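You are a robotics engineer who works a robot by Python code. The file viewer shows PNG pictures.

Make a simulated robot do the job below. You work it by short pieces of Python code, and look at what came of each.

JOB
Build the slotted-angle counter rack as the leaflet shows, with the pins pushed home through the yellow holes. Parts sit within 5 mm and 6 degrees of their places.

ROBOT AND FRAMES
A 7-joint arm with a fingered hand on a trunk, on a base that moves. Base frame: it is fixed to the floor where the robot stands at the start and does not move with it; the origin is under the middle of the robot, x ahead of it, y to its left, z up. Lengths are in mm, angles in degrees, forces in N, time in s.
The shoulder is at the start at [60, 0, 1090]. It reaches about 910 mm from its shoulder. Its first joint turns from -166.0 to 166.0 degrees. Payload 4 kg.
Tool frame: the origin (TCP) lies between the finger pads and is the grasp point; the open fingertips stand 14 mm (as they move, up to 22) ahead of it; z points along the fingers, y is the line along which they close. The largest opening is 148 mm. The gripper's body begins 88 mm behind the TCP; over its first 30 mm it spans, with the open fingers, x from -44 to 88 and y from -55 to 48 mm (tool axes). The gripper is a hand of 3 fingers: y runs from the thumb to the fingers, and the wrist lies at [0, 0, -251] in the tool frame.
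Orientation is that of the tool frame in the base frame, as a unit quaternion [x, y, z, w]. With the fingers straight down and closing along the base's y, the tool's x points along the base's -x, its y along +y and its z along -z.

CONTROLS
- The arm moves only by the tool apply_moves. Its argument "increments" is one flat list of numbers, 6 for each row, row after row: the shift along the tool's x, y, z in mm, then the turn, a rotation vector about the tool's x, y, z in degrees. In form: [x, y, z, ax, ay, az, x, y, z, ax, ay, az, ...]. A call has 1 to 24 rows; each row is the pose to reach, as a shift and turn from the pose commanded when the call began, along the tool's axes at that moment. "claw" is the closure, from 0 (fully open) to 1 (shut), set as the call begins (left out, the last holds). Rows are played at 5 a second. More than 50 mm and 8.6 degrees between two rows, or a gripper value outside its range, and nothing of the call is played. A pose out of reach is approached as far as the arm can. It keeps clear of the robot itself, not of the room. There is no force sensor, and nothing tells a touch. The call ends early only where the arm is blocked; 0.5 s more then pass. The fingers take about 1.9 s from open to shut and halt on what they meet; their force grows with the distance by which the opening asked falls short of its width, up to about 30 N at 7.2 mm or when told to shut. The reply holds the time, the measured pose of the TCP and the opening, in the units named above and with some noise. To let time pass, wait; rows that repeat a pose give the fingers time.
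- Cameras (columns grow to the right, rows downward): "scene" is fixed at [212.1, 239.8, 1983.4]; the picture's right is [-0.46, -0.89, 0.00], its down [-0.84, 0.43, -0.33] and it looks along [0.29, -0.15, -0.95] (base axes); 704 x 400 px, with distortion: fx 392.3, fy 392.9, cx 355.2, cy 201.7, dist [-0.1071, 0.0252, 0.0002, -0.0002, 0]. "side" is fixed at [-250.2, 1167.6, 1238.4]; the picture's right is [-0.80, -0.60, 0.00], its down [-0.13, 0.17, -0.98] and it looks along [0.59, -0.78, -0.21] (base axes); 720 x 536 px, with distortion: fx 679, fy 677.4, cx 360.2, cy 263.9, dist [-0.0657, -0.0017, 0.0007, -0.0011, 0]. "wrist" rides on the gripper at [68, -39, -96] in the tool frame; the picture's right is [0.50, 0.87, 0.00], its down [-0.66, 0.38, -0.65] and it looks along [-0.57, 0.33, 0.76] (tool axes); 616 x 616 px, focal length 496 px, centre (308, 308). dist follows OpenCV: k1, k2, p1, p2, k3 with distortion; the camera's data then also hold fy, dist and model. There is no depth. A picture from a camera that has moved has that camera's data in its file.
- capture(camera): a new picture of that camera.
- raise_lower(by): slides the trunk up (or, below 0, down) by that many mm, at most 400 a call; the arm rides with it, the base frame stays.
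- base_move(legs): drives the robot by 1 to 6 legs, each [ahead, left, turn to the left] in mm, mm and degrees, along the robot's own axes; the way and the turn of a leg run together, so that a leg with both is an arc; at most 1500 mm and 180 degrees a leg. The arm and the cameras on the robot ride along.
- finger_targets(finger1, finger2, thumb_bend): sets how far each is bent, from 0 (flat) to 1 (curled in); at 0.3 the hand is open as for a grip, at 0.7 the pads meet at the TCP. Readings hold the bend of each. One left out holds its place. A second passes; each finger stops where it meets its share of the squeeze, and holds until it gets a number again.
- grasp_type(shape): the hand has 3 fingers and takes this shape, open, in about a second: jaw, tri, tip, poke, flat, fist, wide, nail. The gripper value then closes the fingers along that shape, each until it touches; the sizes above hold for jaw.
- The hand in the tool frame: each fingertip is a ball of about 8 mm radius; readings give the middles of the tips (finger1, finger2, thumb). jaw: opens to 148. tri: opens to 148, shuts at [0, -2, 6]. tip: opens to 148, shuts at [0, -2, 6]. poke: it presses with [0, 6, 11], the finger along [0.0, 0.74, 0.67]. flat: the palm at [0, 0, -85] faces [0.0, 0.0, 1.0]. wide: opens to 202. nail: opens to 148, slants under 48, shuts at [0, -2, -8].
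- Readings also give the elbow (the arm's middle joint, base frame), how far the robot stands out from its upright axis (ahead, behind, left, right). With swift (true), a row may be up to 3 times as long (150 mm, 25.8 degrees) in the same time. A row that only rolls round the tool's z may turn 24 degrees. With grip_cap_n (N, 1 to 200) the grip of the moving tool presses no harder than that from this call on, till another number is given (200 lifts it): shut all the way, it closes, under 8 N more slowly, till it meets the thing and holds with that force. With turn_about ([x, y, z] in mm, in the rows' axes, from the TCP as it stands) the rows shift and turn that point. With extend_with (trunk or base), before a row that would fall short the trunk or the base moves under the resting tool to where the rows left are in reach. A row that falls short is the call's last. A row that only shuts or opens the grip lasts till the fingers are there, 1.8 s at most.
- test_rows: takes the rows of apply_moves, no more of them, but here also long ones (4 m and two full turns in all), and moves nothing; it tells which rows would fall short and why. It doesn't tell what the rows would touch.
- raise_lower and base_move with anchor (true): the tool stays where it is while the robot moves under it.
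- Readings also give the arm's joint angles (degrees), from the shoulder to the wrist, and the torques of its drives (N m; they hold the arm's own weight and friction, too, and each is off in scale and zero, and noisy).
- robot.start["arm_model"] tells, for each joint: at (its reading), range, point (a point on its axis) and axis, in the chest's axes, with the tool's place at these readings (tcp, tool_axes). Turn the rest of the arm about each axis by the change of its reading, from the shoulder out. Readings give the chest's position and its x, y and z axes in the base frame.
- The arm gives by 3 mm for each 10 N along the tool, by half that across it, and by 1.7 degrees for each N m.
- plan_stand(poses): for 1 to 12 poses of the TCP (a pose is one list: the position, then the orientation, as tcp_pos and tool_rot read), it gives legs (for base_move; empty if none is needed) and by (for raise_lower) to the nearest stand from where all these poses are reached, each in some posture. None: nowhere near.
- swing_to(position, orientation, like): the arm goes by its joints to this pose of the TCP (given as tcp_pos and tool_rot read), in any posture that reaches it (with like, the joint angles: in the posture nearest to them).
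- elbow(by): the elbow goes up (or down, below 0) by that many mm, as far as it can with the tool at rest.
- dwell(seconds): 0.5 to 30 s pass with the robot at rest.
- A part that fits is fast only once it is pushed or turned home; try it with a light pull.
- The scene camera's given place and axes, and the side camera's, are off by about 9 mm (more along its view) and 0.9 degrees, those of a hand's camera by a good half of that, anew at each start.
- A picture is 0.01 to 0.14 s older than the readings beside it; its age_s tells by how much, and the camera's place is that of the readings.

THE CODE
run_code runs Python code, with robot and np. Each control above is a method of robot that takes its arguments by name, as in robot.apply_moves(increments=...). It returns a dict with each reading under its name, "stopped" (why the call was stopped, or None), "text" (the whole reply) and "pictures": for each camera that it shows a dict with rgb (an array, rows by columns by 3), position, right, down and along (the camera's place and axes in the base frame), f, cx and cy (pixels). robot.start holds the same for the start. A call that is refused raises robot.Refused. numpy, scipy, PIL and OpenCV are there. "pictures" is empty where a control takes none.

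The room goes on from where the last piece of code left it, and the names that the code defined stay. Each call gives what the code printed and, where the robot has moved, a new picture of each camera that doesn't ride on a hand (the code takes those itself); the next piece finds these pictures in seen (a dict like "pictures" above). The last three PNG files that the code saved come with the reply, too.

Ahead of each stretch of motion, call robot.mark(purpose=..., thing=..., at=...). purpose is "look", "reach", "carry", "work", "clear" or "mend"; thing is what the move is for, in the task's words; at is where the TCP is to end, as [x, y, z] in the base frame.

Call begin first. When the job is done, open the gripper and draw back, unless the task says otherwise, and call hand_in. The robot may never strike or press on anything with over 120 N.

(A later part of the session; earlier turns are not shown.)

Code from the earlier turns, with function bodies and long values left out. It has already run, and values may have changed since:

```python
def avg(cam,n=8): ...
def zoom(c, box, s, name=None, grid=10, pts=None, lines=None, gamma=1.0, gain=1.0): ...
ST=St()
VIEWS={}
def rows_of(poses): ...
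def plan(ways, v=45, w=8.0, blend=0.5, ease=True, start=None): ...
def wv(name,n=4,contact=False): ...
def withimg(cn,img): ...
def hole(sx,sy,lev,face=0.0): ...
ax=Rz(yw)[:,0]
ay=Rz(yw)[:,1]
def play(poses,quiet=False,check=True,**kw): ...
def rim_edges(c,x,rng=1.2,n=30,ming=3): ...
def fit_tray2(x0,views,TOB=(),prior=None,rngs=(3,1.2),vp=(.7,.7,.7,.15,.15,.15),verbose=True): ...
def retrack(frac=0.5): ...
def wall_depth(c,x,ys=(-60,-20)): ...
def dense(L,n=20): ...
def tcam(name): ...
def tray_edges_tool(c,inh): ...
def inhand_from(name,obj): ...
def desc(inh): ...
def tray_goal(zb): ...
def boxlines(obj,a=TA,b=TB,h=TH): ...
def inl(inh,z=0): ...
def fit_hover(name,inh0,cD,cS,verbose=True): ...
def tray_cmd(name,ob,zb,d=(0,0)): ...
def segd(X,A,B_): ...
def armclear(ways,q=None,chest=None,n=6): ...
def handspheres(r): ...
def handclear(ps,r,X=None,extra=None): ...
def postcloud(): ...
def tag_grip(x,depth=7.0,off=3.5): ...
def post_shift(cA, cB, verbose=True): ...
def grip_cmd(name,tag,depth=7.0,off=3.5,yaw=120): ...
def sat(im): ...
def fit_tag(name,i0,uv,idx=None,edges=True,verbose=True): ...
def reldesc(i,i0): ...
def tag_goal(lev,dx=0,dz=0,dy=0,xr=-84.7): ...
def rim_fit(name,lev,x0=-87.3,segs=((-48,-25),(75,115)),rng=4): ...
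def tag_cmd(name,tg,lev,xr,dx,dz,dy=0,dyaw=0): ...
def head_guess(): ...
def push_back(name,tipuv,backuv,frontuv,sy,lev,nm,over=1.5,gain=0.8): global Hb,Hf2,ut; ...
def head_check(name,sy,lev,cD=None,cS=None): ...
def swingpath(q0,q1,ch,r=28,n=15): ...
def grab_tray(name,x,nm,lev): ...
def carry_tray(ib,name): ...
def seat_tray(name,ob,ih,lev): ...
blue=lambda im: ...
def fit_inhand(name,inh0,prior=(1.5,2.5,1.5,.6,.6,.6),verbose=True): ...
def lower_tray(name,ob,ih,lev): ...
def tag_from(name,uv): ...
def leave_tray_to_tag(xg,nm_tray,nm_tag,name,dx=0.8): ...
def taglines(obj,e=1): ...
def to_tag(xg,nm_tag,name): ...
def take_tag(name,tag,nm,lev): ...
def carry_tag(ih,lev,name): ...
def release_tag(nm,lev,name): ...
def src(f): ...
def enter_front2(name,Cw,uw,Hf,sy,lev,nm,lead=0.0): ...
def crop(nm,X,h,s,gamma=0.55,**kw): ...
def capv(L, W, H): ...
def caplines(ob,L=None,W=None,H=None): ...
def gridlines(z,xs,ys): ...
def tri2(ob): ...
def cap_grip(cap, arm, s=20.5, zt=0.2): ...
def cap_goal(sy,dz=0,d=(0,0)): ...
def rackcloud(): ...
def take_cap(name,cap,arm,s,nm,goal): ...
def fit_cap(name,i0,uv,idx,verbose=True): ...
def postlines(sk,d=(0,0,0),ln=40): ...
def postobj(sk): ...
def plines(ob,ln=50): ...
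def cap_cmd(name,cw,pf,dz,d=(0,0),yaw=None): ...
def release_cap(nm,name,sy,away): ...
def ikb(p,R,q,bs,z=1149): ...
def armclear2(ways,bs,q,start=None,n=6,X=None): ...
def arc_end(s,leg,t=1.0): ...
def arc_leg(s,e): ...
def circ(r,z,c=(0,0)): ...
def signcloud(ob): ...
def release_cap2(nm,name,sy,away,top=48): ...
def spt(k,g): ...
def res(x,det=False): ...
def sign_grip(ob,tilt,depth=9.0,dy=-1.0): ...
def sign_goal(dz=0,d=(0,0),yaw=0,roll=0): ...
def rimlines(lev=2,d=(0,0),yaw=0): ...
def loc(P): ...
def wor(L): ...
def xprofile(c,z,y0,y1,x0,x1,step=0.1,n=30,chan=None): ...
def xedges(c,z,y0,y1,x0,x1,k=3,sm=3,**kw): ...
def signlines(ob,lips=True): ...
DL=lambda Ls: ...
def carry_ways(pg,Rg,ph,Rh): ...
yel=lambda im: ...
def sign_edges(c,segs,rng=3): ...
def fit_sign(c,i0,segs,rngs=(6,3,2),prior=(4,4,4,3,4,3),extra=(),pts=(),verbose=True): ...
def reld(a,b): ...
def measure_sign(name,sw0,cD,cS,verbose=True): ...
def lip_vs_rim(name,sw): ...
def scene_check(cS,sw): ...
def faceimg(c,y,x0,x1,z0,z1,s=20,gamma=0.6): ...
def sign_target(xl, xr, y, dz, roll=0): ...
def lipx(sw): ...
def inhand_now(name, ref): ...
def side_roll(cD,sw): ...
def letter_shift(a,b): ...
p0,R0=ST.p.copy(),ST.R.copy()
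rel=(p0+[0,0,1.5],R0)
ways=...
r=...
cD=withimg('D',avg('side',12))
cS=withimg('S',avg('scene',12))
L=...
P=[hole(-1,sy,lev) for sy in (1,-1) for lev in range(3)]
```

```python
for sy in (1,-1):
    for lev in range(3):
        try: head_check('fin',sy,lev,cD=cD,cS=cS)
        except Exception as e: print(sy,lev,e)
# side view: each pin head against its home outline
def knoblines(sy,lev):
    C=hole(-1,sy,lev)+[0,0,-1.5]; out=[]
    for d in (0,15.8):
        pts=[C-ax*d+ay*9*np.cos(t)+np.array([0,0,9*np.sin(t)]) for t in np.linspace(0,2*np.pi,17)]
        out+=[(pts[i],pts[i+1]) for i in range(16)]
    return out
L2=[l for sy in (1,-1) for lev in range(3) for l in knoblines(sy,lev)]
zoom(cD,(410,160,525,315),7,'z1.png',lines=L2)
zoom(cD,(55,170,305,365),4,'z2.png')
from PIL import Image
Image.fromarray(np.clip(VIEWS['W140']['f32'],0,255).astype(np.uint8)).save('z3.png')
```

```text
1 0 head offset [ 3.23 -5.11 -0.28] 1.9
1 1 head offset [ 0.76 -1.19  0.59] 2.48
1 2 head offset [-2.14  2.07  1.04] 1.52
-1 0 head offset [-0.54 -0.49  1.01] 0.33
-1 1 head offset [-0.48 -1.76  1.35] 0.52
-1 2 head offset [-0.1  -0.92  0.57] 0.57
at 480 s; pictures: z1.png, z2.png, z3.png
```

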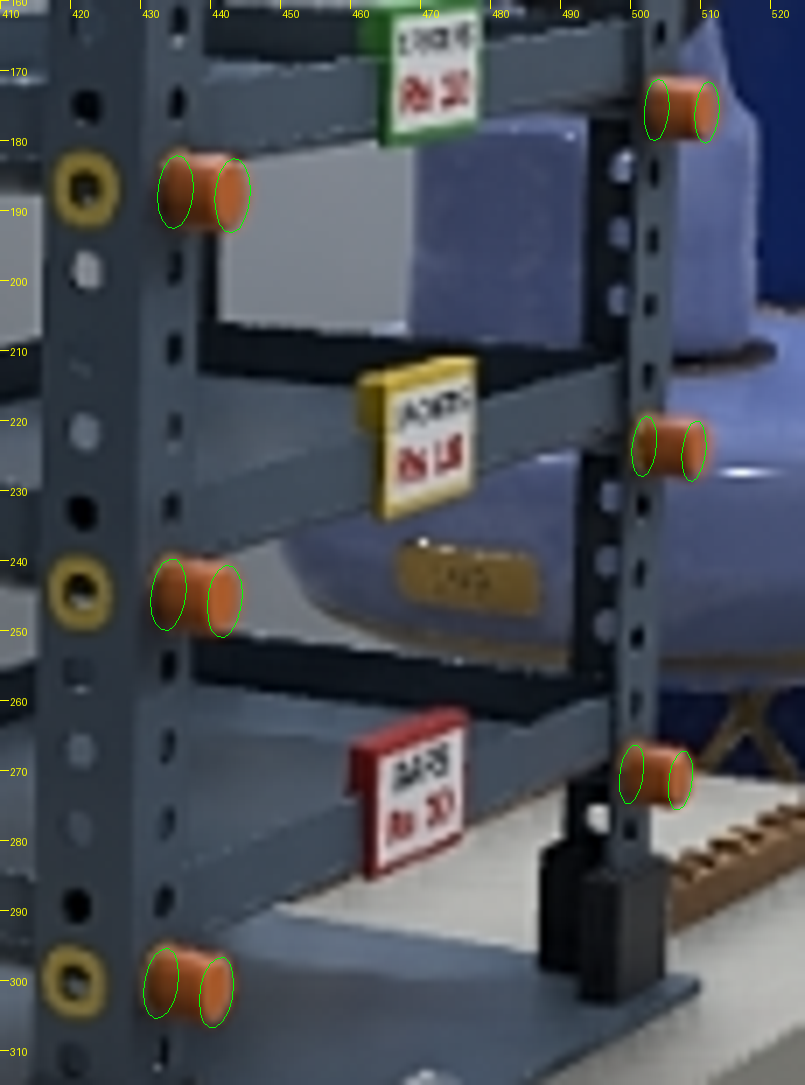

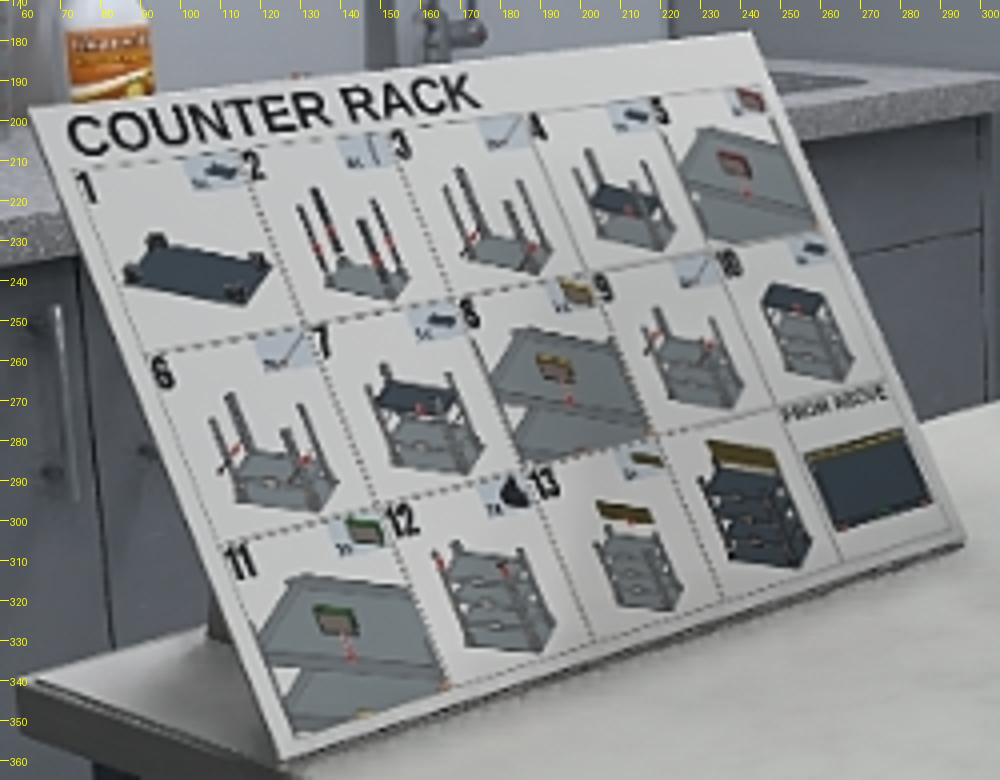

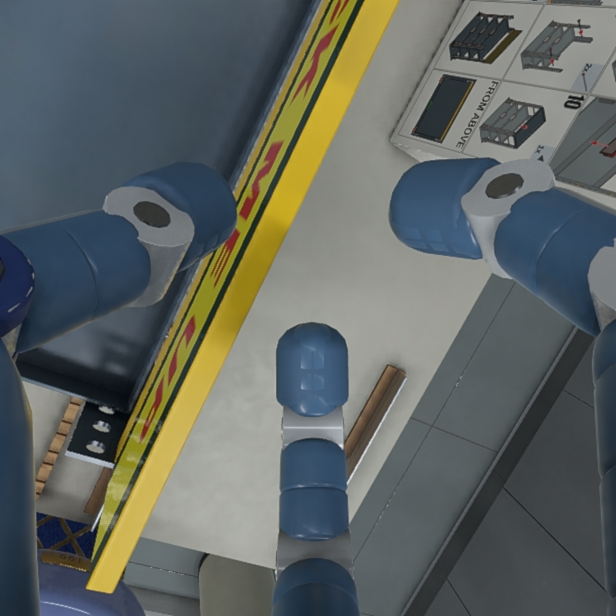

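Request:
hand_in()

```text
Handed in.
```

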